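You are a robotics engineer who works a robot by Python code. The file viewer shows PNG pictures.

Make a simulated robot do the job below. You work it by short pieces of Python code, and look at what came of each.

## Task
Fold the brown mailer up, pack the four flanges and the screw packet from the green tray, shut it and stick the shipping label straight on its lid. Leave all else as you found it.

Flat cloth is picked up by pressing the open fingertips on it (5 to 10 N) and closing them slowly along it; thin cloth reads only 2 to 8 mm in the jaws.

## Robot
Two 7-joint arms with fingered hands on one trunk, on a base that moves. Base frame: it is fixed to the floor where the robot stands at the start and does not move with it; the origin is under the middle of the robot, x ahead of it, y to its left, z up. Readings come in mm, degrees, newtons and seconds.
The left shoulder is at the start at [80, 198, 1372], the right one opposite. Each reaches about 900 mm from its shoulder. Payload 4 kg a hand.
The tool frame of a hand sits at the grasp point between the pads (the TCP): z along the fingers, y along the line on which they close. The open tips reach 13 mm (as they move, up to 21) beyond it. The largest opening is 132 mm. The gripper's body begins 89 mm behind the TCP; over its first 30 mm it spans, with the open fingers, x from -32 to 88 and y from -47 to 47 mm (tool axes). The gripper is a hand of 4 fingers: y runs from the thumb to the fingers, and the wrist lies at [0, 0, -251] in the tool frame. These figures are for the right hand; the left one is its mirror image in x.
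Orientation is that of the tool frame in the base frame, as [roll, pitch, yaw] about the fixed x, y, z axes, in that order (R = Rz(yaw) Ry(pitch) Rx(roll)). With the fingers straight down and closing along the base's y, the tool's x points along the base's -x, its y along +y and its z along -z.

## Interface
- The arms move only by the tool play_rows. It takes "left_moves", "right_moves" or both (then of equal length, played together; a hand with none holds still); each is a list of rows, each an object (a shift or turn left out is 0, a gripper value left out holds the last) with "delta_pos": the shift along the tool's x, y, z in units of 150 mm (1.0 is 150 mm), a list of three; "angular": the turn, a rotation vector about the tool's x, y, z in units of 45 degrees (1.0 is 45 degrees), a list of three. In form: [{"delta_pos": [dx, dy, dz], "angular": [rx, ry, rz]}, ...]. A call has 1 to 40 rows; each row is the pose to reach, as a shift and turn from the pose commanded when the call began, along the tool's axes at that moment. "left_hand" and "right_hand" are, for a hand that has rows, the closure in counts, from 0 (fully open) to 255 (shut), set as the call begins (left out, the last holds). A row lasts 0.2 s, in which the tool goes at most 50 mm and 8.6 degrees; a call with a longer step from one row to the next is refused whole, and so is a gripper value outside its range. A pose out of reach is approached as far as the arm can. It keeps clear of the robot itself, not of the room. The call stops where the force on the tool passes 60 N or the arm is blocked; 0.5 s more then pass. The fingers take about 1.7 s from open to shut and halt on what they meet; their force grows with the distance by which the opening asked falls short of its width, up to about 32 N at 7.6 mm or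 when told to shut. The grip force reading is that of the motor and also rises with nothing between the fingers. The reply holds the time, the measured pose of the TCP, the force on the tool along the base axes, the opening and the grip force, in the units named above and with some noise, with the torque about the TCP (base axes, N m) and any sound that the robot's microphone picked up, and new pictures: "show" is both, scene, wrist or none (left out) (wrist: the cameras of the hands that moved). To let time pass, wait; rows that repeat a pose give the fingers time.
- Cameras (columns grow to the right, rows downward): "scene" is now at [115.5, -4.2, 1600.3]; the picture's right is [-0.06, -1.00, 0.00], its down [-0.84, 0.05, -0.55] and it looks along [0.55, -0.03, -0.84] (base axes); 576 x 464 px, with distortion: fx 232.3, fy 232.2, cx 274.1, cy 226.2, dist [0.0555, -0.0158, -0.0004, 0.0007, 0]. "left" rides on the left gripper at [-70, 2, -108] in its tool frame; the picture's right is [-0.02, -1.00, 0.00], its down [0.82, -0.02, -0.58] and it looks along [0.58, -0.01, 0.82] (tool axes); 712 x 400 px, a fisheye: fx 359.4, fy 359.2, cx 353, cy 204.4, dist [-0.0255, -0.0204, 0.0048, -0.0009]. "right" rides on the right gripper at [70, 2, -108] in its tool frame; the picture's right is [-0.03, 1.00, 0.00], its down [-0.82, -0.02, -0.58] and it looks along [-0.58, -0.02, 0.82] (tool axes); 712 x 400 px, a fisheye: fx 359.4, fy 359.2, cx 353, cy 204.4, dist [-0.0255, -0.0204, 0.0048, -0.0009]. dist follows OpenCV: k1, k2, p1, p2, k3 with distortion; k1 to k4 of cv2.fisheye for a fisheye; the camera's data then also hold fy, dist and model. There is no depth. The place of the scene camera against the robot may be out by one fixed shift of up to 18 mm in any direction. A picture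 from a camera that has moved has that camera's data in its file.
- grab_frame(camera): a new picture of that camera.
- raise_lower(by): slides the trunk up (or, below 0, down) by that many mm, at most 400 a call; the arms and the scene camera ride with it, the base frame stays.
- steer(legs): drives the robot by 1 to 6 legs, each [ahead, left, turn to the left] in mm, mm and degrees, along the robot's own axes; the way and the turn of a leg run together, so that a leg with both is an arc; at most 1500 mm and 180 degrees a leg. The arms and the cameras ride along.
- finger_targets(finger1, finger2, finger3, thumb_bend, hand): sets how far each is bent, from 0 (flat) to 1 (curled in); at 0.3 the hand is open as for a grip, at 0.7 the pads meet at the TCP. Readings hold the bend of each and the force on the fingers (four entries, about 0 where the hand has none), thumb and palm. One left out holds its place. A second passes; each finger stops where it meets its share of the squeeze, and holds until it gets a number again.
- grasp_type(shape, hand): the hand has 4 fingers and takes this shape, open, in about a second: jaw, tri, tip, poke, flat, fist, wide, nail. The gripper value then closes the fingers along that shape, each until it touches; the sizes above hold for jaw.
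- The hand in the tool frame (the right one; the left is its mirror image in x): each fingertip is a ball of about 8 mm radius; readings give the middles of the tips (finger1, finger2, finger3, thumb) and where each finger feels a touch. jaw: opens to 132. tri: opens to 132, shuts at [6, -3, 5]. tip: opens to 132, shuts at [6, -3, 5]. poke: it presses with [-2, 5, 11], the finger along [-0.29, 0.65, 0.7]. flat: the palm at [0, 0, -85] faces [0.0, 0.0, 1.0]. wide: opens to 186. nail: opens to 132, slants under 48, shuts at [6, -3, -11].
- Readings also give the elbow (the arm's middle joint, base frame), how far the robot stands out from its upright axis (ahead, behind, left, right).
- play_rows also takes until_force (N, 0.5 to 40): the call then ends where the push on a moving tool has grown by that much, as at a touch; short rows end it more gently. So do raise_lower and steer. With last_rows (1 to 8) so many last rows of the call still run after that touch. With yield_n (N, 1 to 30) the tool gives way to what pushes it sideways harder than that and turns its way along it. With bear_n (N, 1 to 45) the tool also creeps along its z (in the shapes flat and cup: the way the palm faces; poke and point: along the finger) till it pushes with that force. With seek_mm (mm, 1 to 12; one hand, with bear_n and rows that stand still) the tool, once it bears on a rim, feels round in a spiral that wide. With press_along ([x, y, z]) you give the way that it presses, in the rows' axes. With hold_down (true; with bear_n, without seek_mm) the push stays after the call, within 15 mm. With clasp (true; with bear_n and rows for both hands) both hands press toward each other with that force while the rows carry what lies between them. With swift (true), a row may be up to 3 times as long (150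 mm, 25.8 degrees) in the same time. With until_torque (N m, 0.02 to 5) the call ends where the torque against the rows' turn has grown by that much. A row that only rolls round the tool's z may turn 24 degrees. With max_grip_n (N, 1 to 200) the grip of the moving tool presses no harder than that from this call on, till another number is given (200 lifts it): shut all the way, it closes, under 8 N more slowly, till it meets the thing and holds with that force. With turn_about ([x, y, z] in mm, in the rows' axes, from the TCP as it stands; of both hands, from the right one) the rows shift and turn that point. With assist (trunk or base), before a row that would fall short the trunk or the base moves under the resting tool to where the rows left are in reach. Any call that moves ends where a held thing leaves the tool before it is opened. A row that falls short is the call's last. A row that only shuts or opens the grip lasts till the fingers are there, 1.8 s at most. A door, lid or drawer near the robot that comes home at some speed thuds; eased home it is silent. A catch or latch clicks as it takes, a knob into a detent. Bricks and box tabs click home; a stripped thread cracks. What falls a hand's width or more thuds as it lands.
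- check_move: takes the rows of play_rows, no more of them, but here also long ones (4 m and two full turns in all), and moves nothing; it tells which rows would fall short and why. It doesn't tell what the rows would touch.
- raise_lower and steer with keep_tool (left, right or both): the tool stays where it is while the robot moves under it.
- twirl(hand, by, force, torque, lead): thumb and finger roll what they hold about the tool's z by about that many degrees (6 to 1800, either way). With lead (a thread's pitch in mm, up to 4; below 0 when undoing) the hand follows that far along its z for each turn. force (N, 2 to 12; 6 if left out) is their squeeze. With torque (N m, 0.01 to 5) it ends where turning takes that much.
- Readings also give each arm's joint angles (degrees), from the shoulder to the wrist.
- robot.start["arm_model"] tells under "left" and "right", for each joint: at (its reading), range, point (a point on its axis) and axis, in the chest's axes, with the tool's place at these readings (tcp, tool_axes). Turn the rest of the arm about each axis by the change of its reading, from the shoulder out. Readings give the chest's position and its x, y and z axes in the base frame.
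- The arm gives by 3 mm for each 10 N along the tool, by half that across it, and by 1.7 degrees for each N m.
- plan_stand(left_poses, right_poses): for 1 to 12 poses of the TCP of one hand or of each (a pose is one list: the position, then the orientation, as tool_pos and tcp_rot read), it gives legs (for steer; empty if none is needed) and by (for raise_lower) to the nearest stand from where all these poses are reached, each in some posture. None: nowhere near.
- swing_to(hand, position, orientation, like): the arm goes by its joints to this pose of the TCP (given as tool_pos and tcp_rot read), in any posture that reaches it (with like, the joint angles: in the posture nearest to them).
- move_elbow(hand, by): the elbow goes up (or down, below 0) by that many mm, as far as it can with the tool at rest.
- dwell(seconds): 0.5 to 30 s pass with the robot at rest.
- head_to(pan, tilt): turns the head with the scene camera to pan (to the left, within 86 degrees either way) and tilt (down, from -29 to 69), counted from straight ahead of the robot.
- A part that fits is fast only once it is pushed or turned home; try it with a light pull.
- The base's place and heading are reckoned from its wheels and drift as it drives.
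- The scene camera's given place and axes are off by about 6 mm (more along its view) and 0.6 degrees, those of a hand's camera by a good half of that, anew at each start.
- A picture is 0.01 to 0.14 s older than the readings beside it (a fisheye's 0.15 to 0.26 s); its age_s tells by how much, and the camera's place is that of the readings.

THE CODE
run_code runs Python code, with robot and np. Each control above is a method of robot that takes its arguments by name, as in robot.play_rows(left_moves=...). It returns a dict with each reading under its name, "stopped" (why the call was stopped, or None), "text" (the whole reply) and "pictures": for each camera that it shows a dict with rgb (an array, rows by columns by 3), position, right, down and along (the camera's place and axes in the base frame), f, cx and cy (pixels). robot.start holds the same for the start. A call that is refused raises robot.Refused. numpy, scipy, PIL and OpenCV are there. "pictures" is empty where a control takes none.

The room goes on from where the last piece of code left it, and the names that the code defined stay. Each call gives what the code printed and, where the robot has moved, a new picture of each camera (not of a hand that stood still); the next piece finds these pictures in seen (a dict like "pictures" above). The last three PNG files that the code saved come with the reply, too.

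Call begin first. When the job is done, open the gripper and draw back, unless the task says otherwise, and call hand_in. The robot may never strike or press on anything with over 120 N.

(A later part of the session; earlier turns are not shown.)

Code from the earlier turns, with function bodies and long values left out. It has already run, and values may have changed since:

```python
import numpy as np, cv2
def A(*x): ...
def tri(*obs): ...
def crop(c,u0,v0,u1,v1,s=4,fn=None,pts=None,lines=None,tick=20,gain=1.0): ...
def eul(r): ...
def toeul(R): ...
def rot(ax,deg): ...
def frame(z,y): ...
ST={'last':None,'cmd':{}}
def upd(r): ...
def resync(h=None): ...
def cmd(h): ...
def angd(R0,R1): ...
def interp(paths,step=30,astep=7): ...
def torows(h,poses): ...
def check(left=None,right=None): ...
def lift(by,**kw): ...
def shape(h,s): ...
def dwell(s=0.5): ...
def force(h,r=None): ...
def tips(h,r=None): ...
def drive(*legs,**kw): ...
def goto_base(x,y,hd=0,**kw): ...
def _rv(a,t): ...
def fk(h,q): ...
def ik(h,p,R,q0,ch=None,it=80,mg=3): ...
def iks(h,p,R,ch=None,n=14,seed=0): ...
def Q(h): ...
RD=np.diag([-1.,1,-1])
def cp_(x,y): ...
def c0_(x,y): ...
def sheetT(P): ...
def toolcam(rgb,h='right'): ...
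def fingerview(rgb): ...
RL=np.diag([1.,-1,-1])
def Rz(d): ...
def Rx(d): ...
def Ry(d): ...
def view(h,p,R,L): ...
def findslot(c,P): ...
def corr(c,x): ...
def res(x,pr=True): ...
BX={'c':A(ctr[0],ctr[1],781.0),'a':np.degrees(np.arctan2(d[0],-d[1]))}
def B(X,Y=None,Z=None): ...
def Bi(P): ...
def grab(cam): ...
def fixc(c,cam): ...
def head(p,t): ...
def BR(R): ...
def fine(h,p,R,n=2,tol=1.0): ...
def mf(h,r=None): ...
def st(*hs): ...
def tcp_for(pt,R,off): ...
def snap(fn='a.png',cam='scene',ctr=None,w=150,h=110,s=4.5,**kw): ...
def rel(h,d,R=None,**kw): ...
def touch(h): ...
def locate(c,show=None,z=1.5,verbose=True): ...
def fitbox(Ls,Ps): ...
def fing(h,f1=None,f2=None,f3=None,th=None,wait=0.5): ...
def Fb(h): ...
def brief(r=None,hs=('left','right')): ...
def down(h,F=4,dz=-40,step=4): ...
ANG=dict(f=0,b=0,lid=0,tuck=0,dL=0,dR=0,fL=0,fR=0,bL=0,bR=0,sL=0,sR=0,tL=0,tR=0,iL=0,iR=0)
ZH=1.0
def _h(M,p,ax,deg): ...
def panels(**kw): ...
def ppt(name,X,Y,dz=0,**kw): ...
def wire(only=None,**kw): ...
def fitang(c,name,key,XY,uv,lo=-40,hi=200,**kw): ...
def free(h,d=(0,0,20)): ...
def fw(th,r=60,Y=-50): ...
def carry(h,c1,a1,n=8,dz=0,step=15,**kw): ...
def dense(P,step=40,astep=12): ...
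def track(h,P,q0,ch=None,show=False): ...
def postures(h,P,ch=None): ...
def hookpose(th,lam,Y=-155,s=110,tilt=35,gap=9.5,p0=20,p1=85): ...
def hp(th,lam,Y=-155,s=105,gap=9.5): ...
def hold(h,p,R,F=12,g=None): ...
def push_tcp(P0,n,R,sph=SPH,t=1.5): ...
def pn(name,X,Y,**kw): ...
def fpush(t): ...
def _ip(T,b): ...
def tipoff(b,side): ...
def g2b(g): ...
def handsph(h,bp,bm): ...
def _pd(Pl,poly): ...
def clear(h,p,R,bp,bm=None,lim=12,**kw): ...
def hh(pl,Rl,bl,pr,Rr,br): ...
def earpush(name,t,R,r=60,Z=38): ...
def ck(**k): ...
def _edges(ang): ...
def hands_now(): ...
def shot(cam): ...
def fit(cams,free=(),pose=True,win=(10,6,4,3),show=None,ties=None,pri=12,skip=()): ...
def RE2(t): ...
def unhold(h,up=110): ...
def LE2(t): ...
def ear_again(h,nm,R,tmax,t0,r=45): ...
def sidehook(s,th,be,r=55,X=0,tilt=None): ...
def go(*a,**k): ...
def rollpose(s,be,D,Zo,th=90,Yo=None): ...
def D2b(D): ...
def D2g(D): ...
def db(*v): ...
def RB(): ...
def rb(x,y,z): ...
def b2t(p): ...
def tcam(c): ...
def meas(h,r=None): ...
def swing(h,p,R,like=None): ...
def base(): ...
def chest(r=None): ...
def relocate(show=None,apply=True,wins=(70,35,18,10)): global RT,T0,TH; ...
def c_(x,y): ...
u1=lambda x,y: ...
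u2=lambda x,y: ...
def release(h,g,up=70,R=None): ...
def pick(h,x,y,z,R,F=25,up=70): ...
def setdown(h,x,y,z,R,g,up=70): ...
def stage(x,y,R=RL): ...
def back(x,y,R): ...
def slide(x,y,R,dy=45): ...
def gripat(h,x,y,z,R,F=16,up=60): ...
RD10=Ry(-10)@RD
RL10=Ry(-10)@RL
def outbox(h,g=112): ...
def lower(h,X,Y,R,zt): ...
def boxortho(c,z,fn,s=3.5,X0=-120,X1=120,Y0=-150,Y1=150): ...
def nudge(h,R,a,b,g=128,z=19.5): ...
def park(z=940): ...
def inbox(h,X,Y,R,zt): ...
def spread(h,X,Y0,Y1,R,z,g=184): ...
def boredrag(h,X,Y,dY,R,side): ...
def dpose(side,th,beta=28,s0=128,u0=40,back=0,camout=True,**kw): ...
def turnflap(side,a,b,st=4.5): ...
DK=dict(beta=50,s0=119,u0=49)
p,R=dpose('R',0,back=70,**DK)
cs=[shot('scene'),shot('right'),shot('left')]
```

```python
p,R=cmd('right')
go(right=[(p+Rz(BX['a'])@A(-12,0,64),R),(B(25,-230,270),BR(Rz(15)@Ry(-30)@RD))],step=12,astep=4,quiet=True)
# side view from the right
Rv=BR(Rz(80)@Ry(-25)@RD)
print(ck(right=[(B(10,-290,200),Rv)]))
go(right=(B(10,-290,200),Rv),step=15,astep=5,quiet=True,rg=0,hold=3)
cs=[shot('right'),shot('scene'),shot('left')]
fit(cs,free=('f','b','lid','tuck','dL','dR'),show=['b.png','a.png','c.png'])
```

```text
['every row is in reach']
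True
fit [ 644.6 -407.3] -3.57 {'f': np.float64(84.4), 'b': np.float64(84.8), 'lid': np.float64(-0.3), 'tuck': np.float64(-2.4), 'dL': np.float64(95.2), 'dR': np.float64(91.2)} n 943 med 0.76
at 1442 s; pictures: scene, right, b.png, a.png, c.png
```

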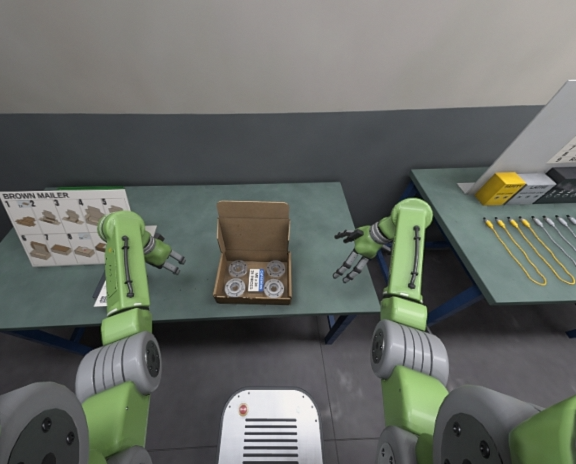

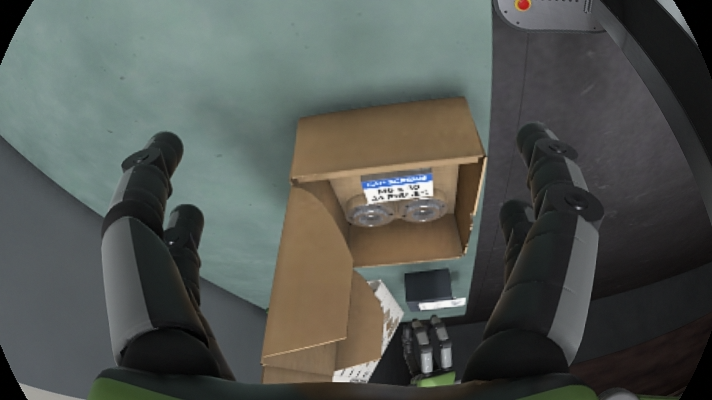

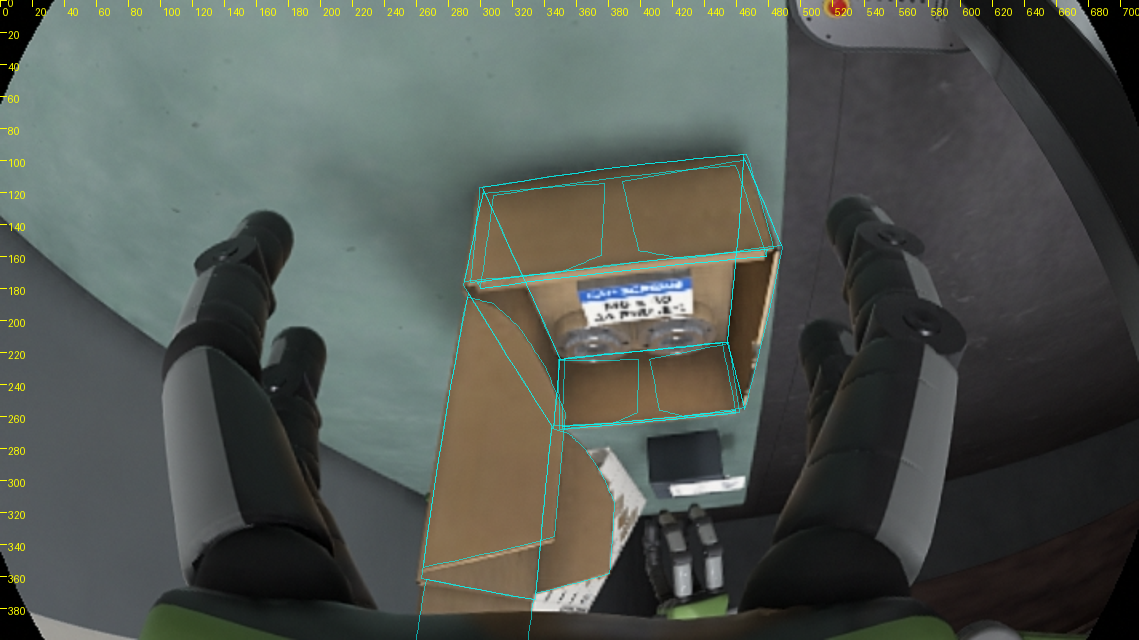

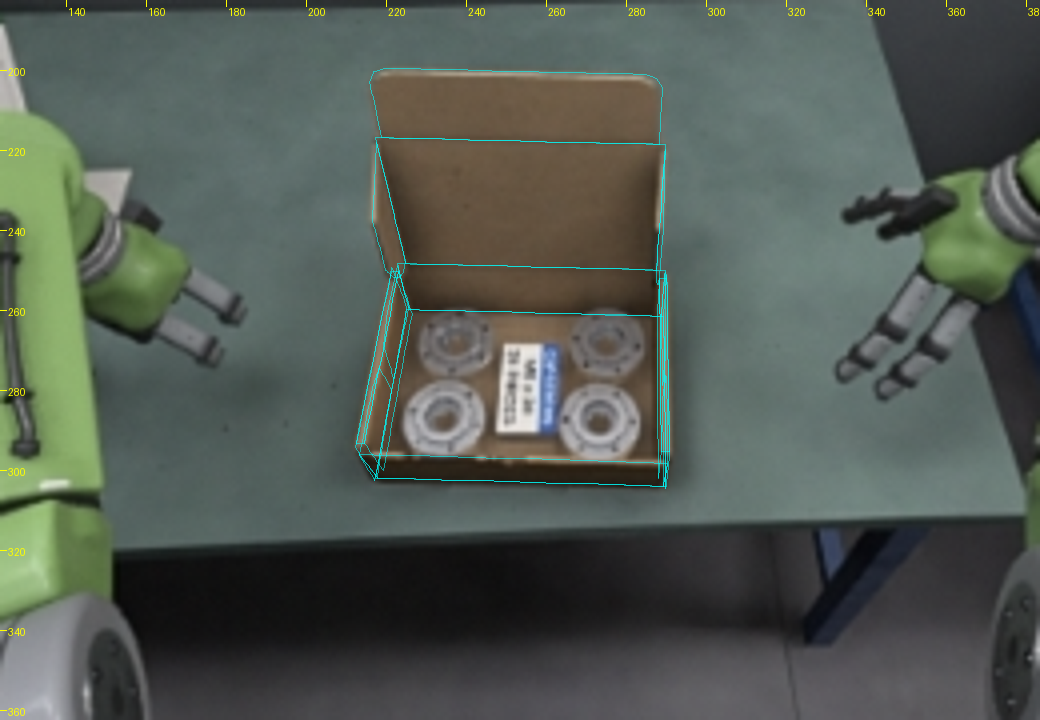

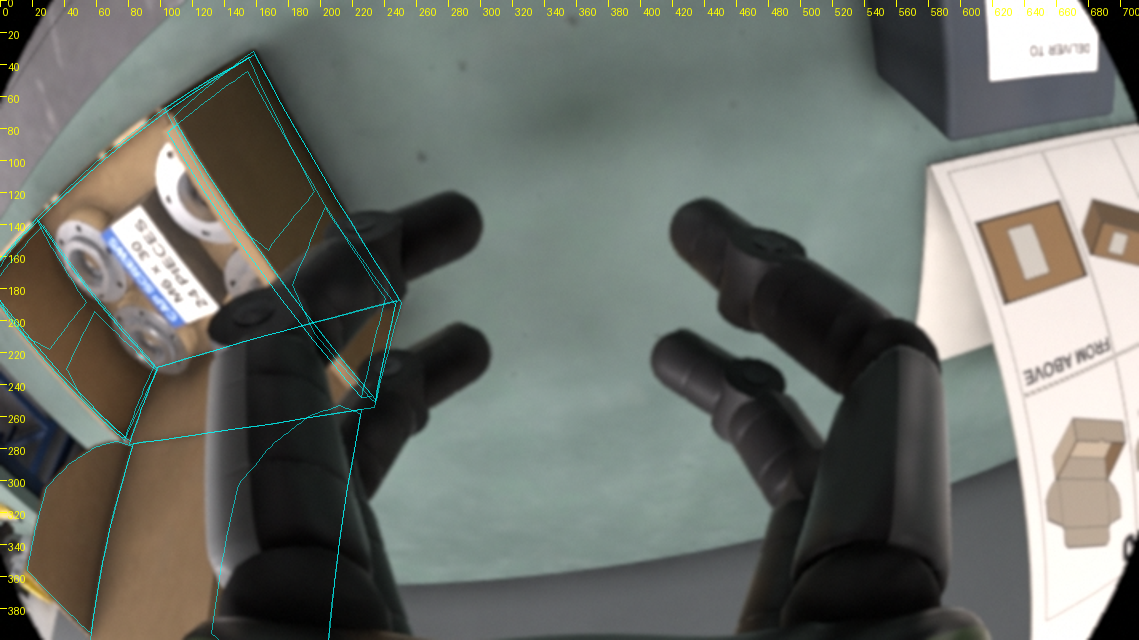

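```python
ANG['tuck']=-1; ANG['dR']=93; ANG['dL']=94
def fork(th,lead,Y=-25,u=16,n=None,back=0):
    M=panels(tuck=th)['tuck'][0]; t=M[:3,0]; nn=M[:3,2]
    n=(18-8.5*min(1,lead/15)) if n is None else n
    ball=(M@A(338+u,Y,ZH+n,1))[:3]; d=np.radians(lead)
    z=-(np.cos(d)*t+np.sin(d)*nn); x=np.cos(d)*nn-np.sin(d)*t
    R=np.c_[x,np.cross(z,x),z]
    return B(ball-x*18-z*(5+back)),BR(R)
go(right=(B(0,-260,220),BR(Rz(20)@RD10)),step=15,astep=5,quiet=True,rg=100)
goto_base(80,BX['c'][1]+35,-3)
PF=[fork(-1,0,back=85),fork(-1,0),fork(-1,15)]+[fork(t,15) for t in range(10,91,10)]
print([Bi(p).round() for p,R in PF[::3]])
for t in (-1,45,88): print(t,clear('right',*fork(t,15),0.457,lim=15,tuck=t))
print(ck(right=[(B(40,-220,330),BR(RD))]+PF))
postures('right',PF)
```

```text
base [  76.2 -372.2   -2.7] None
[array([124., -25., 355.]), array([116., -25., 276.]), array([103., -25., 275.]), array([ 92., -25., 267.])]
-1 {'lid': (9, 'f+tip'), 'tuck': (0, 'f+tip')}
45 {'lid': (9, 'f+tip'), 'tuck': (0, 'f+tip')}
88 {'lid': (7, 'f+tip'), 'tuck': (0, 'f+tip')}
['right hand would fall short: row 2, 3 (row 2: the arm is stretched; short by 18.0 mm and 1.0 degrees; another posture of the arm reaches the last pose; with assist the robot looks for a place from which the rows are in reach)']
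False
at 1447 s; pictures: scene, right, left
```

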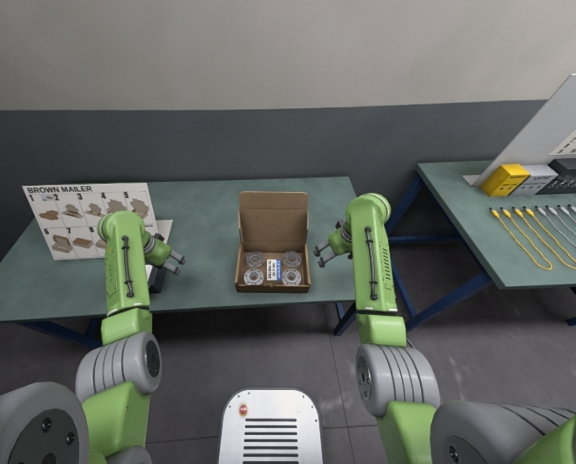

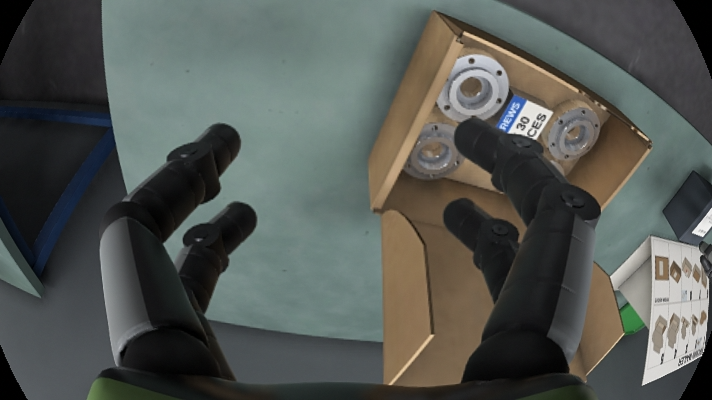

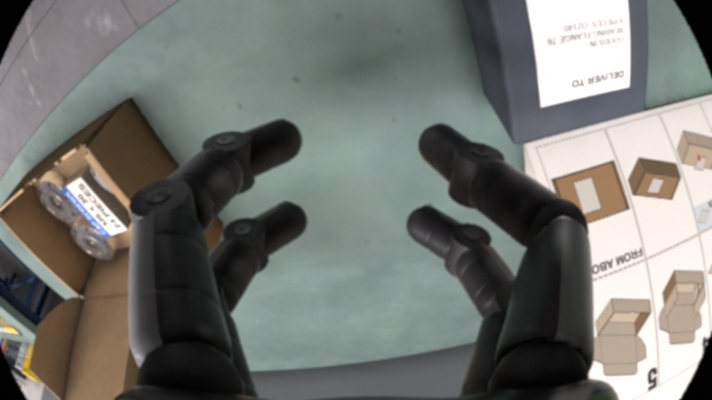

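```python
cs=[shot('right'),shot('scene')]; fit(cs,free=('b','lid'),win=(8,5,3))
def PFs(): return [fork(-1,10,u=100,n=19),fork(-1,10,u=74,n=17.5),fork(-1,10,n=11),fork(-1,15)]+[fork(t,15) for t in range(10,91,10)]
PF=PFs()
ok=ck(right=[(B(40,-200,345),BR(RD10))]+PF)
postures('right',PF); print(chest()[0])
```

```text
fit [ 641.5 -401.6] -3.52 {'b': np.float64(85.3), 'lid': np.float64(-0.6)} n 646 med 0.72
['every row is in reach']
right start [-15.7  64.7   1.   49.1 121.5 144.8  48.5] worst 47.1 
    min [-28.9   0.  -13.   49.1  79.7  33.3  48.5] 
    max [-15.7  64.7   5.6 104.4 135.8 144.8 169. ]
right start [ -15.7   56.8   36.    10.6   42.4 -124.   -30.5] worst 0.2 
    min [ -27.9  -12.8    3.6   10.6 -110.5 -124.   -43.7] 
    max [-15.7  56.8  54.4  77.7  42.4 -33.2  39.9]
[  78.1 -367.7 1400.5]
at 1447 s; pictures: scene
```

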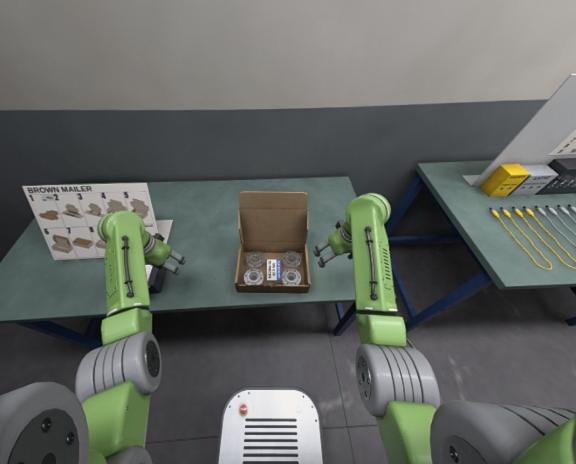

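```python
RvL=BR(Rz(-75)@Ry(-40)@RL)
go(left=(B(30,270,215),RvL),lg=0,step=15,astep=5,quiet=True)
go(right=[(B(35,-215,260),BR(RD10)),(B(85,-180,355),BR(RD10)),PF[0]],step=15,astep=5,quiet=True,hold=2); fine('right',*PF[0])
print(Q('right'),Q('left'))
cs=[shot('left'),shot('right'),shot('scene')]; fit(cs,free=('b','lid','tuck'),win=(8,5,3),show=['a.png','b.png'])
print(Bi(tips('right')),ppt('tuck',412,-25))
```

```text
[ -16.1   54.8   38.5   13.2   45.2 -128.8  -27.3] [  25.2   16.5   54.1   23.3   82.9 -124.  -142.9]
fit [ 644.1 -404.6] -3.7 {'b': np.float64(85.5), 'lid': np.float64(-1.7), 'tuck': np.float64(-0.5)} n 797 med 0.72
[[ 98.9  25.9 352.7]
 [134.6  25.4 355.2]
 [134.9 -70.4 353.6]
 [ 98.3 -70.7 351.2]] [121.  -25.  323.3]
at 1458 s; pictures: scene, right, left, a.png, b.png
```

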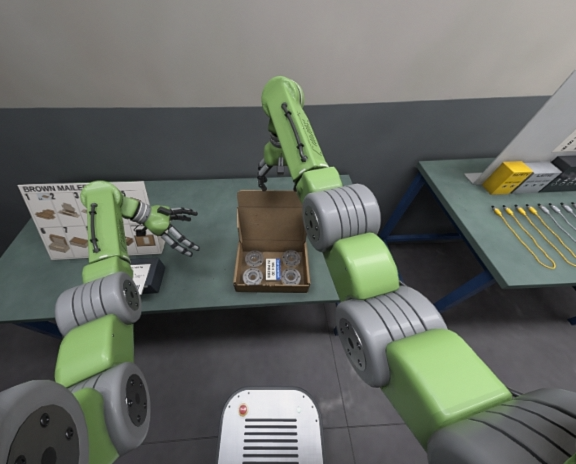

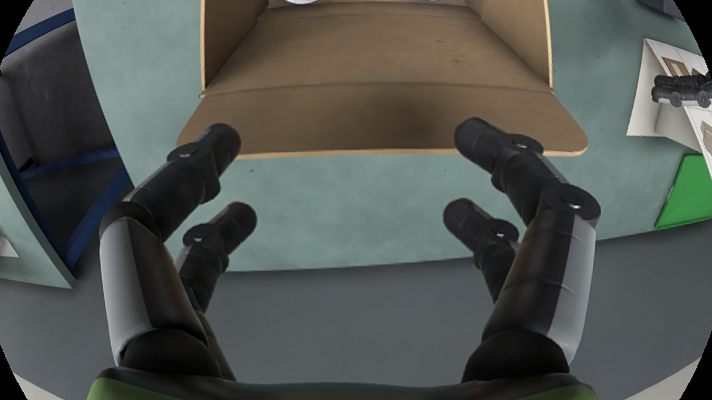

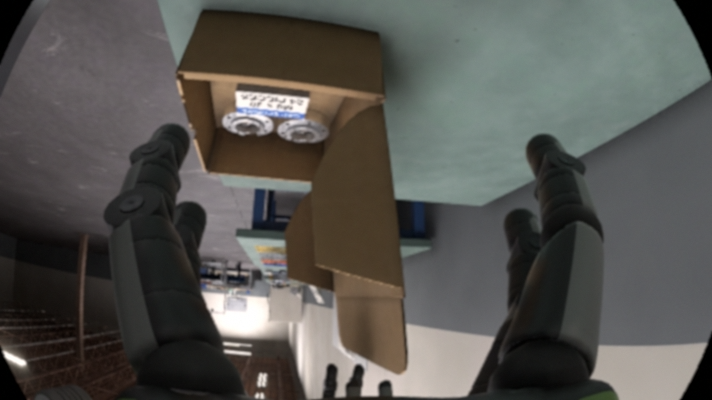

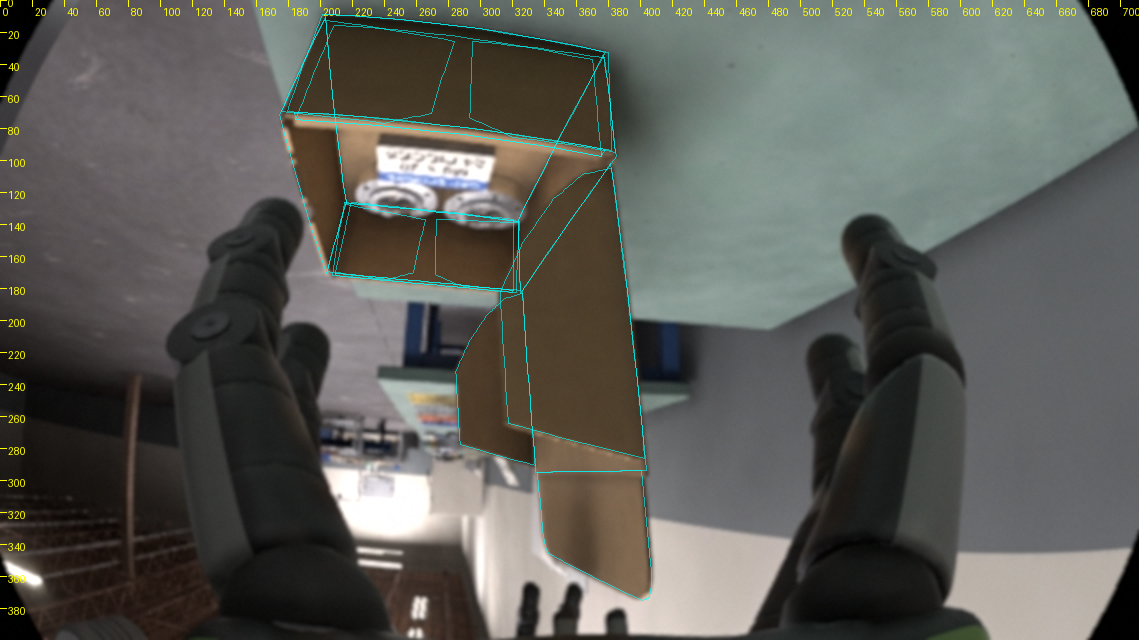

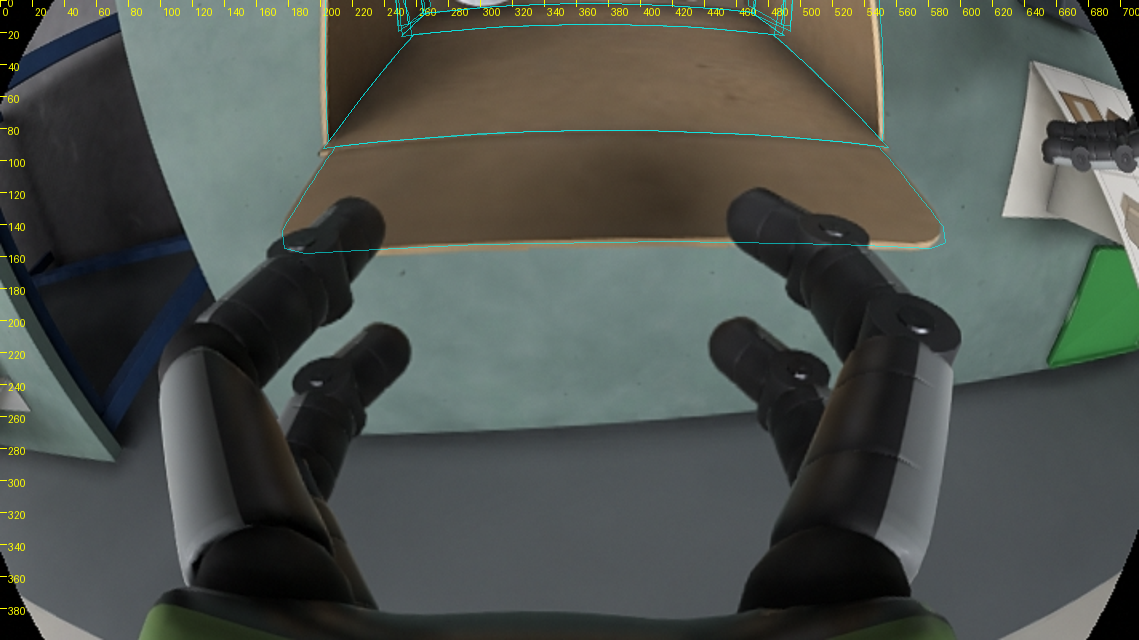

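```python
ANG['tuck']=0
PF=[fork(0,10,u=100,n=19),fork(0,10,u=74,n=17.5),fork(0,10,n=11,u=17),fork(0,15,u=17)]
go(right=PF[0],step=5,quiet=True,hold=1)
r=go(right=PF[1:3],step=5,until_force=3,quiet=True); print(r['stopped'],Bi(tips('right')),Fb('right'))
bx0=dict(BX); an0=dict(ANG)
if not r['stopped']:
    go(right=[PF[3]]+[fork(t,15,u=17) for t in range(4,45,4)],astep=4,hold=2,quiet=True)
    print(Fb('right'),ST['last']['right_finger forces'],ST['last']['right_wrist_torque'])
    ANG['tuck']=42
    cs=[shot('left'),shot('right'),shot('scene')]; fit(cs,free=('lid','tuck'),show=['a.png','b.png'])
```

```text
None [[101.3  22.1 270.5]
 [137.1  21.6 273. ]
 [137.4 -74.2 271.4]
 [100.8 -74.5 269. ]] [-0.3 -1.2  1. ]
[-1.5 -0.4  3.4] [4.4, 2.8, 3.0, 0.0, 0.1, 0.0] [-0.13, 0.3, 0.16]
fit [ 644.6 -405.2] -3.61 {'lid': np.float64(0.8), 'tuck': np.float64(36.9)} n 619 med 0.78
at 1466 s; pictures: scene, right, a.png, b.png
```

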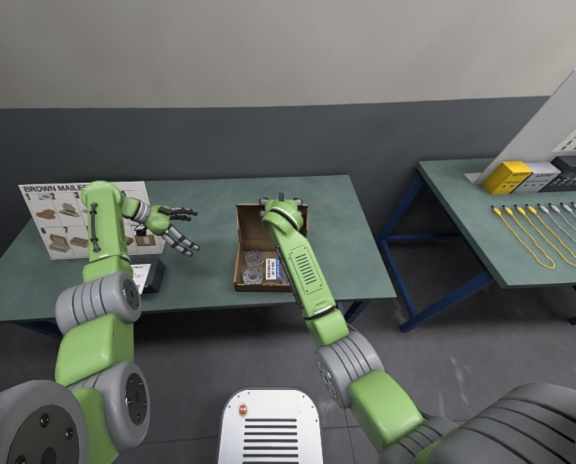

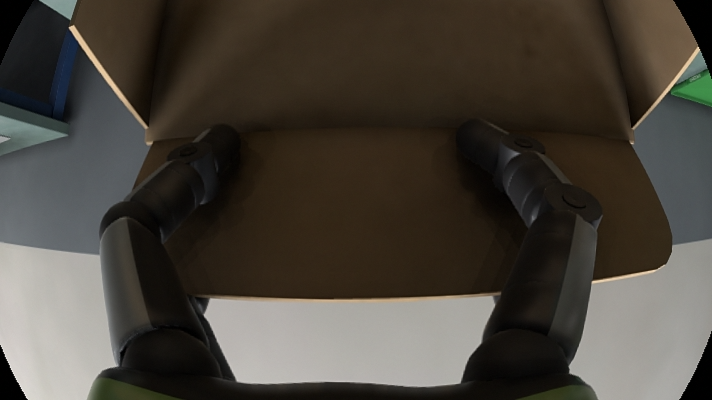

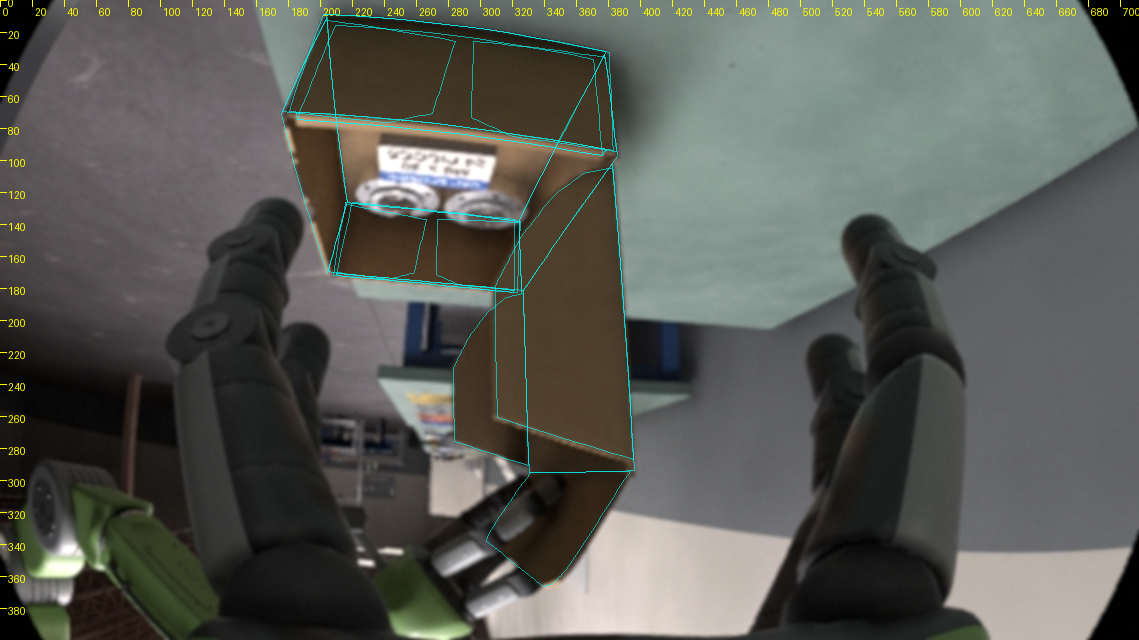

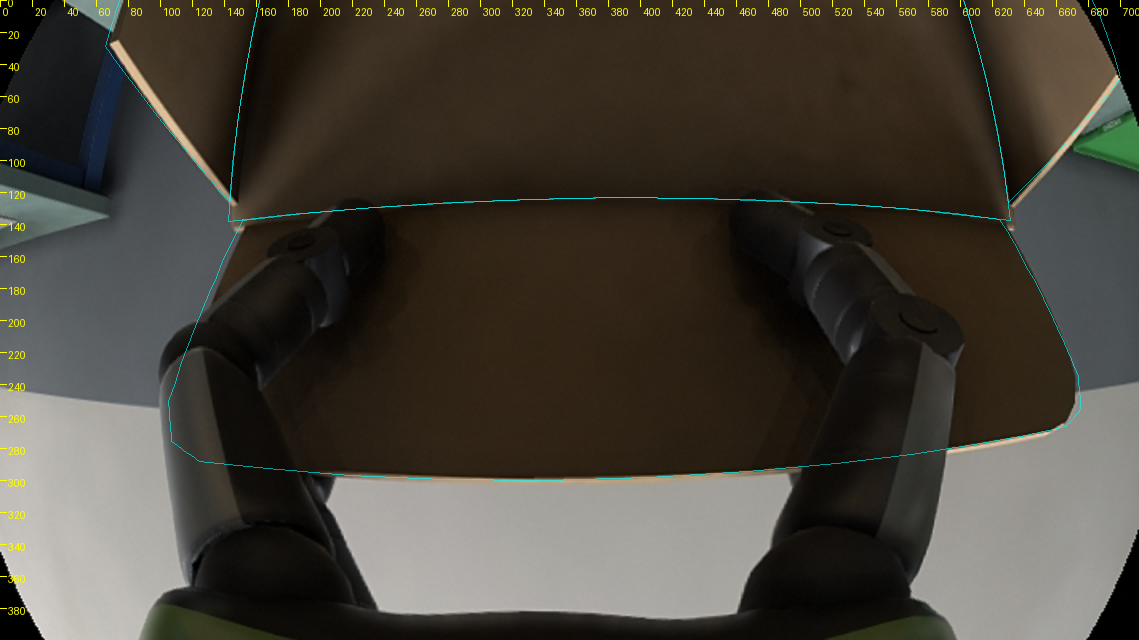

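```python
BX.update(bx0); ANG.update(an0)
def fk2(t): 
    p,R=fork(t,15,u=17); return p+A(0,0,1.0),R
go(right=[fk2(t) for t in range(48,73,4)],astep=4,hold=2,quiet=True); print(Fb('right'),Q('right'))
go(right=[fk2(t) for t in np.arange(75,90.1,3)],astep=3,hold=2,quiet=True); print(Fb('right'),ST['last']['right_finger forces'],ST['last']['right_wrist_torque'],Q('right'))
ANG['tuck']=83; ANG['lid']+=2
cs=[shot('left'),shot('right'),shot('scene')]; fit(cs,free=('lid','tuck'),show=['a.png','b.png'])
```

```text
[-1.1 -0.1  3.7] [-27.5 -10.7  29.8  80.3 -47.1 -39.1 -22.9]
[-1.   0.3  3.7] [0.1, 2.3, 1.6, 0.0, 0.1, 0.0] [-0.02, 0.18, 0.08] [ -27.8    0.9    5.9   79.9 -103.9  -35.7   30.9]
fit [ 643.4 -406.3] -3.55 {'lid': np.float64(0.3), 'tuck': np.float64(85.1)} n 627 med 0.78
at 1470 s; pictures: scene, right, a.png, b.png
```

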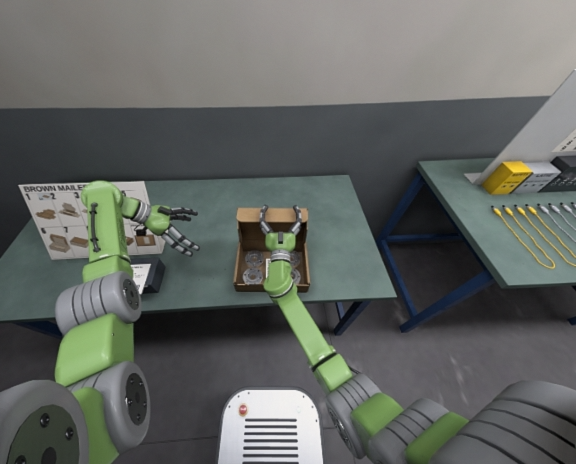

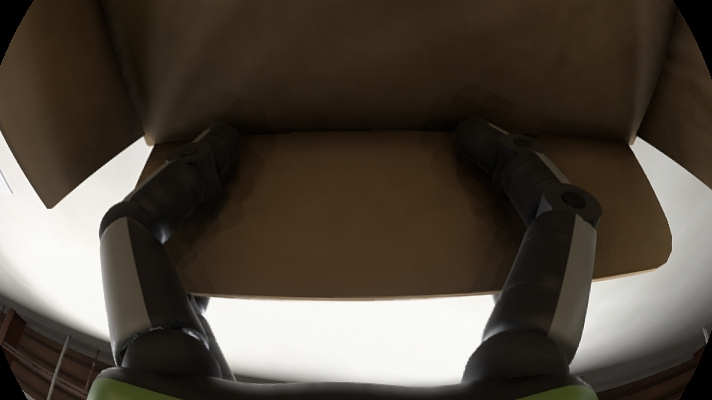

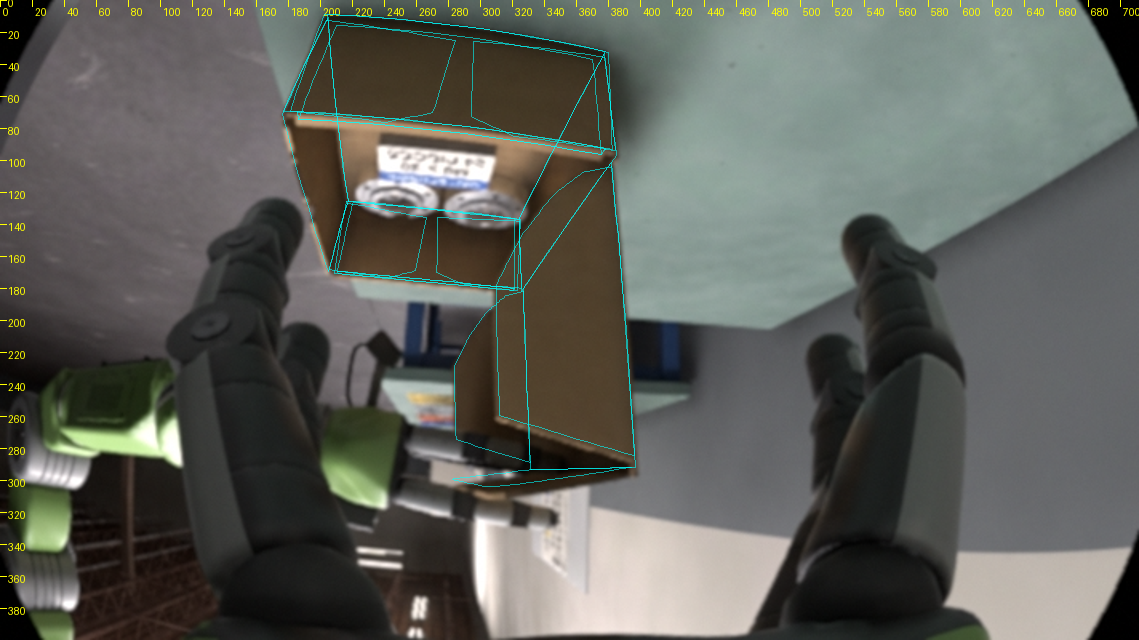

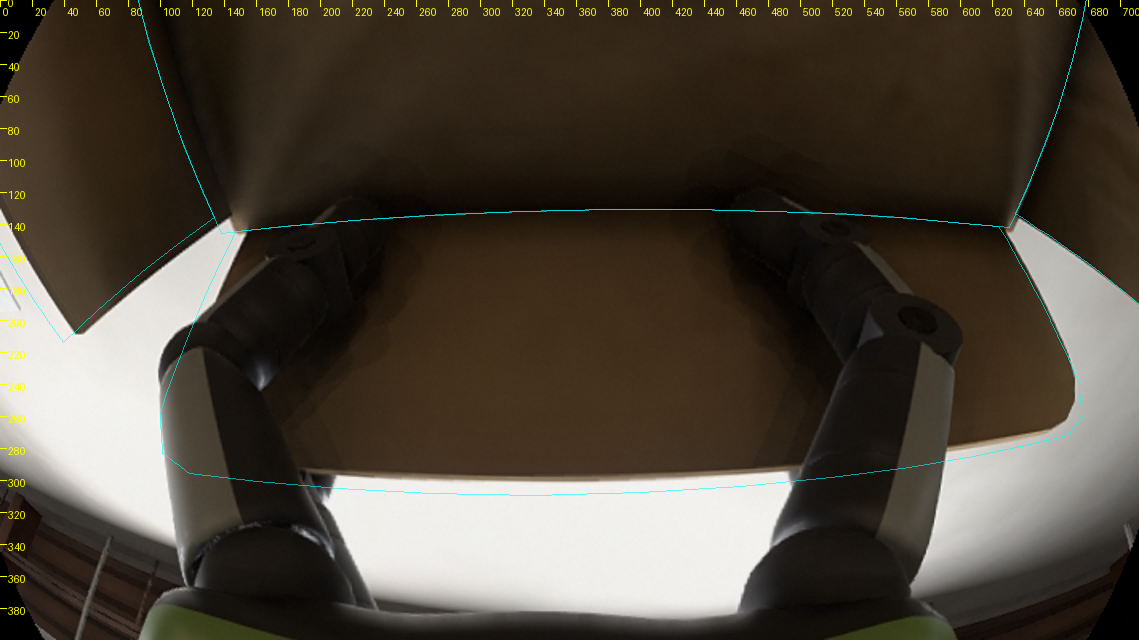

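```python
BX.update(bx0); ANG.update(an0)
go(right=[fk2(t) for t in np.arange(86,45,-4)]+[fork(42,6,u=19,n=15)],astep=4,hold=3,quiet=True); print(Fb('right'),ST['last']['right_finger forces'],ST['last']['right_wrist_torque'])
ANG['tuck']=44
cs=[shot('left'),shot('right'),shot('scene')]; fit(cs,free=('lid','tuck'),show=['a.png','b.png'])
```

```text
[-0.3  0.1 -0.1] [0.0, 0.0, 0.0, 0.0, 0.0, 0.0] [0.02, 0.02, 0.01]
fit [ 644.1 -404.5] -3.81 {'lid': np.float64(-1.0), 'tuck': np.float64(48.4)} n 623 med 0.71
at 1474 s; pictures: scene, right, a.png, b.png
```

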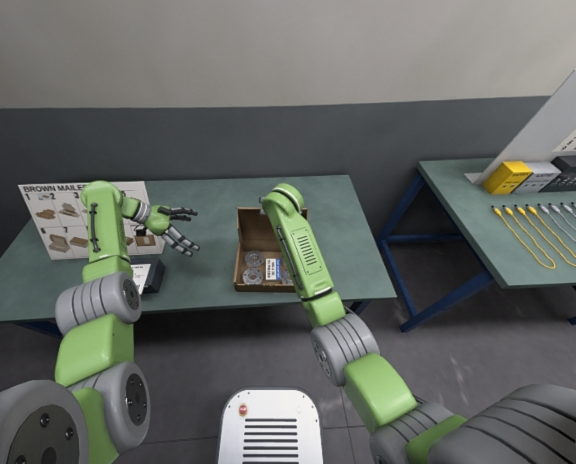

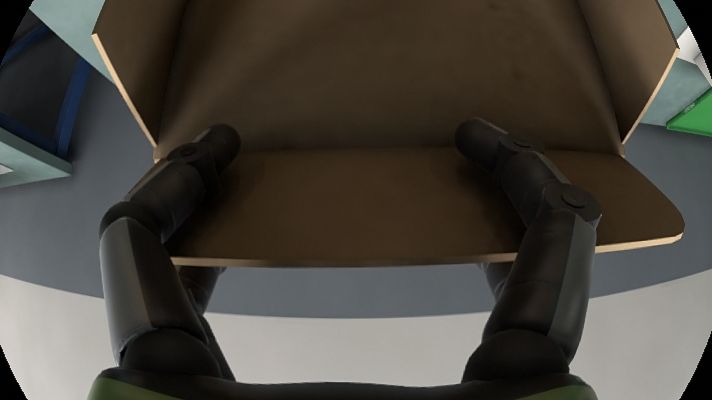

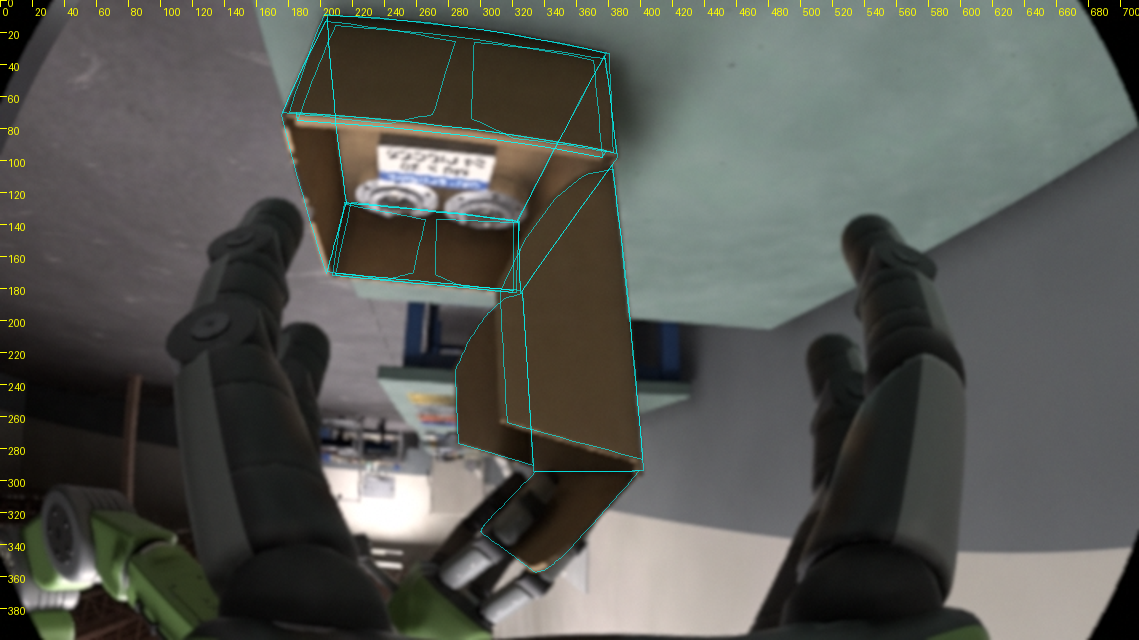

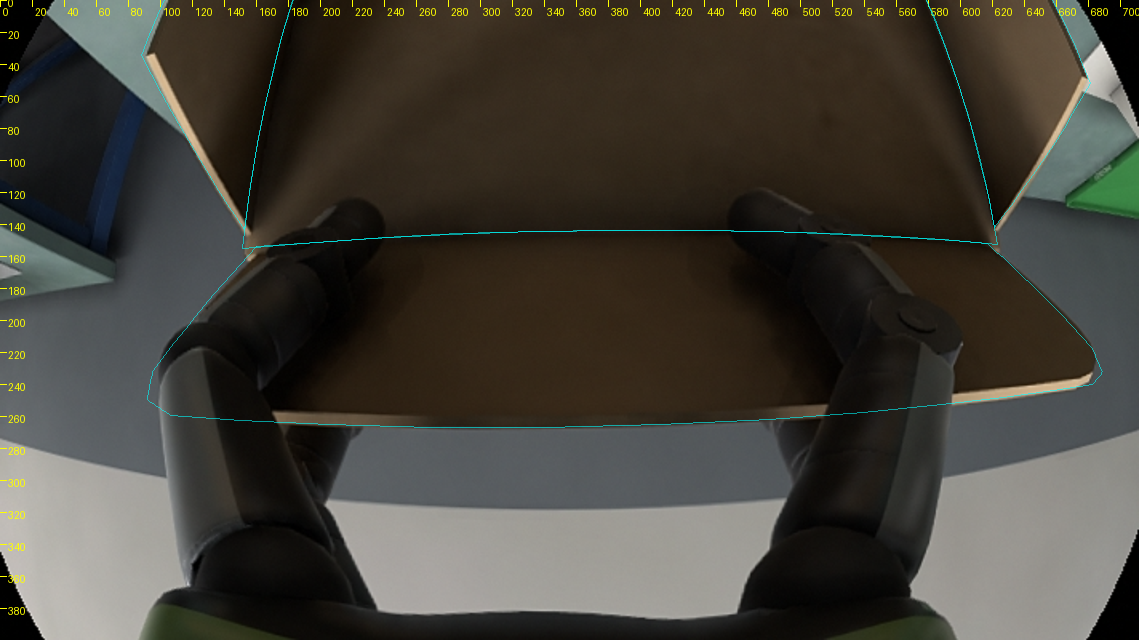

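```python
def guide(phi,th,u,tilt=0,n=9.5,Y=0):
    """far ball pair on the outer face of the tuck; phi = lid angle above level; tilt = hand lean toward the robot"""
    M=panels(tuck=th,lid=180-phi-ANG['b'])['tuck'][0]
    ball=(M@A(338+u,Y,ZH-n,1))[:3]; R=Ry(-tilt)@RD
    return B(ball-R@A(-18,0,5)),BR(R)
def phi(): return 180-ANG['b']-ANG['lid']
ph0=phi(); th0=ANG['tuck']; print(ph0,th0)
G0=[guide(ph0,th0,u,t,n,Y) for u,t,n,Y in ((40,42,17,-22),(58,38,15,-15),(62,25,13,-8),(61,10,13,0),(60,0,13,0))]
for p,R in G0: print(Bi(p),clear('right',p,R,0.457,lim=15))
GP=[(ph0,th0,60),(80,54,61),(65,60,62),(55,65,61),(45,74,59),(37,83,57),(31,91,56),(27,95,55),(22,95,54),(19.5,95,54)]
for ph,th,u in GP:
    p,R=guide(ph,th,u); print(ph,Bi(p),'tip',ppt('tuck',412,0,tuck=th,lid=180-ph-ANG['b']),clear('right',p,R,0.457,lim=12,tuck=th,lid=180-ph-ANG['b']))
print(ck(right=G0+[guide(*g) for g in GP]))
```

```text
95.48849488708913 48.38567924193705
[ 79.  -22.  282.5] {'tuck': (6, 'f-m')}
[ 64.8 -15.  295.5] {'tuck': (5, 'f+tip')}
[ 59.4  -8.  301.2] {'tuck': (3, 'f+tip')}
[ 59.9   0.  305.3] {'tuck': (3, 'f-tip')}
[ 61.2  -0.  307.8] {'tuck': (3, 'f+tip')}
95.48849488708913 [ 58.6  -0.  305.4] tip [ 60.2   0.  304.2] {'tuck': (0, 'f+tip')}
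80 [ -4.5  -0.  288.4] tip [ -2.3   0.  280.6] {'tuck': (0, 'f+tip')}
65 [-57.5   0.  254.5] tip [-52.3   0.  241.1] {'tuck': (0, 'f+tip')}
55 [-84.3   0.  223.4] tip [-77.5   0.  206.8] {'tuck': (0, 'f+tip')}
45 [-101.8   -0.   185.1] tip [-92.3   0.  164.5] {'tuck': (0, 'f+tip')}
37 [-107.7    0.   152.9] tip [-94.7   0.  129. ] {'tuck': (0, 'f+tip')}
31 [-107.6    0.   128.6] tip [-90.4   0.  103.3] {'tuck': (0, 'f+tip')}
27 [-106.6   -0.   114.4] tip [-86.9   0.   88.2] {'tuck': (0, 'f+tip')}
22 [-108.3    0.    99.3] tip [-87.    0.   72.4] {'f': (8, 'f-tip'), 'tuck': (0, 'f+tip')}
19.5 [-108.8   -0.    91.3] tip [-86.6   0.   64.5] {'f': (0, 'f-tip'), 'lid': (12, 'f-m'), 'tuck': (0, 'f+tip')}
['every row is in reach']
True
at 1474 s; pictures: scene
```

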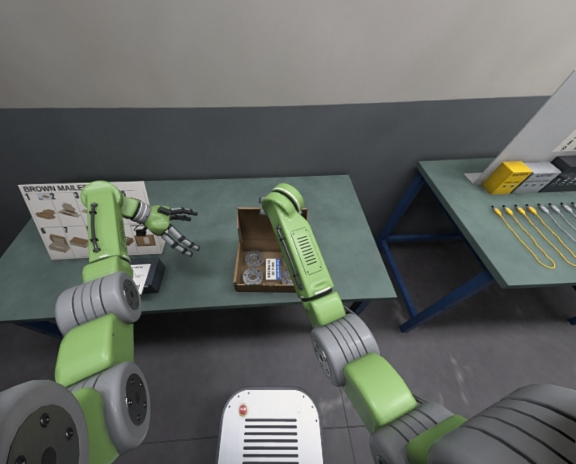

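```python
go(right=G0,step=6,astep=4,quiet=True,rg=115)
def gpath(a,b,st=2.5):
    g=np.array(GP); ps=np.linspace(a,b,int(np.ceil(abs(a-b)/st))+1)[1:]
    return [guide(p,np.interp(-p,-g[:,0],g[:,1]),np.interp(-p,-g[:,0],g[:,2])) for p in ps]
bx0=dict(BX); an0=dict(ANG)
def look(ph,th,show=('a.png','b.png'),free=('lid','tuck'),pose=True):
    global cs,BXf,ANf
    ANG['lid']=180-ph-ANG['b']; ANG['tuck']=th
    cs=[shot('left'),shot('right'),shot('scene')]; fit(cs,free=free,show=show,pose=pose)
    M=panels()['tuck'][0]; t=Bi(tips('right')); loc=(t-M[:3,3])@M[:3,:3]
    print(' phi',round(phi(),1),'tuck',round(ANG['tuck'],1),'ball u,n',(loc[1:3,0]-338).round(1),(loc[1:3,2]-ZH).round(1),'tip',ppt('tuck',412,0),'F',Fb('right'))
    BXf=dict(BX); ANf=dict(ANG); BX.update(bx0); ANG.update(an0)
r=go(right=gpath(ph0,72),hold=2,quiet=True); look(72,57,show=None)
r=go(right=gpath(72,55),hold=2,quiet=True); look(55,65,show=('a.png','b.png','c.png'))
```

```text
fit [ 643.6 -405.2] -3.59 {'lid': np.float64(22.3), 'tuck': np.float64(60.9)} n 627 med 0.84
 phi 72.1 tuck 60.9 ball u,n [62.6 63.2] [-12.7 -12.9] tip [-31.3   0.  256.9] F [0.2 0.3 1.1]
fit [ 643.3 -404.8] -3.49 {'lid': np.float64(39.2), 'tuck': np.float64(71.5)} n 564 med 0.74
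 phi 55.3 tuck 71.5 ball u,n [60.5 60.8] [-18.3 -18.8] tip [-75.    0.  199.3] F [-0.5  0.5  2.2]
at 1483 s; pictures: scene, right, a.png, b.png, c.png
```

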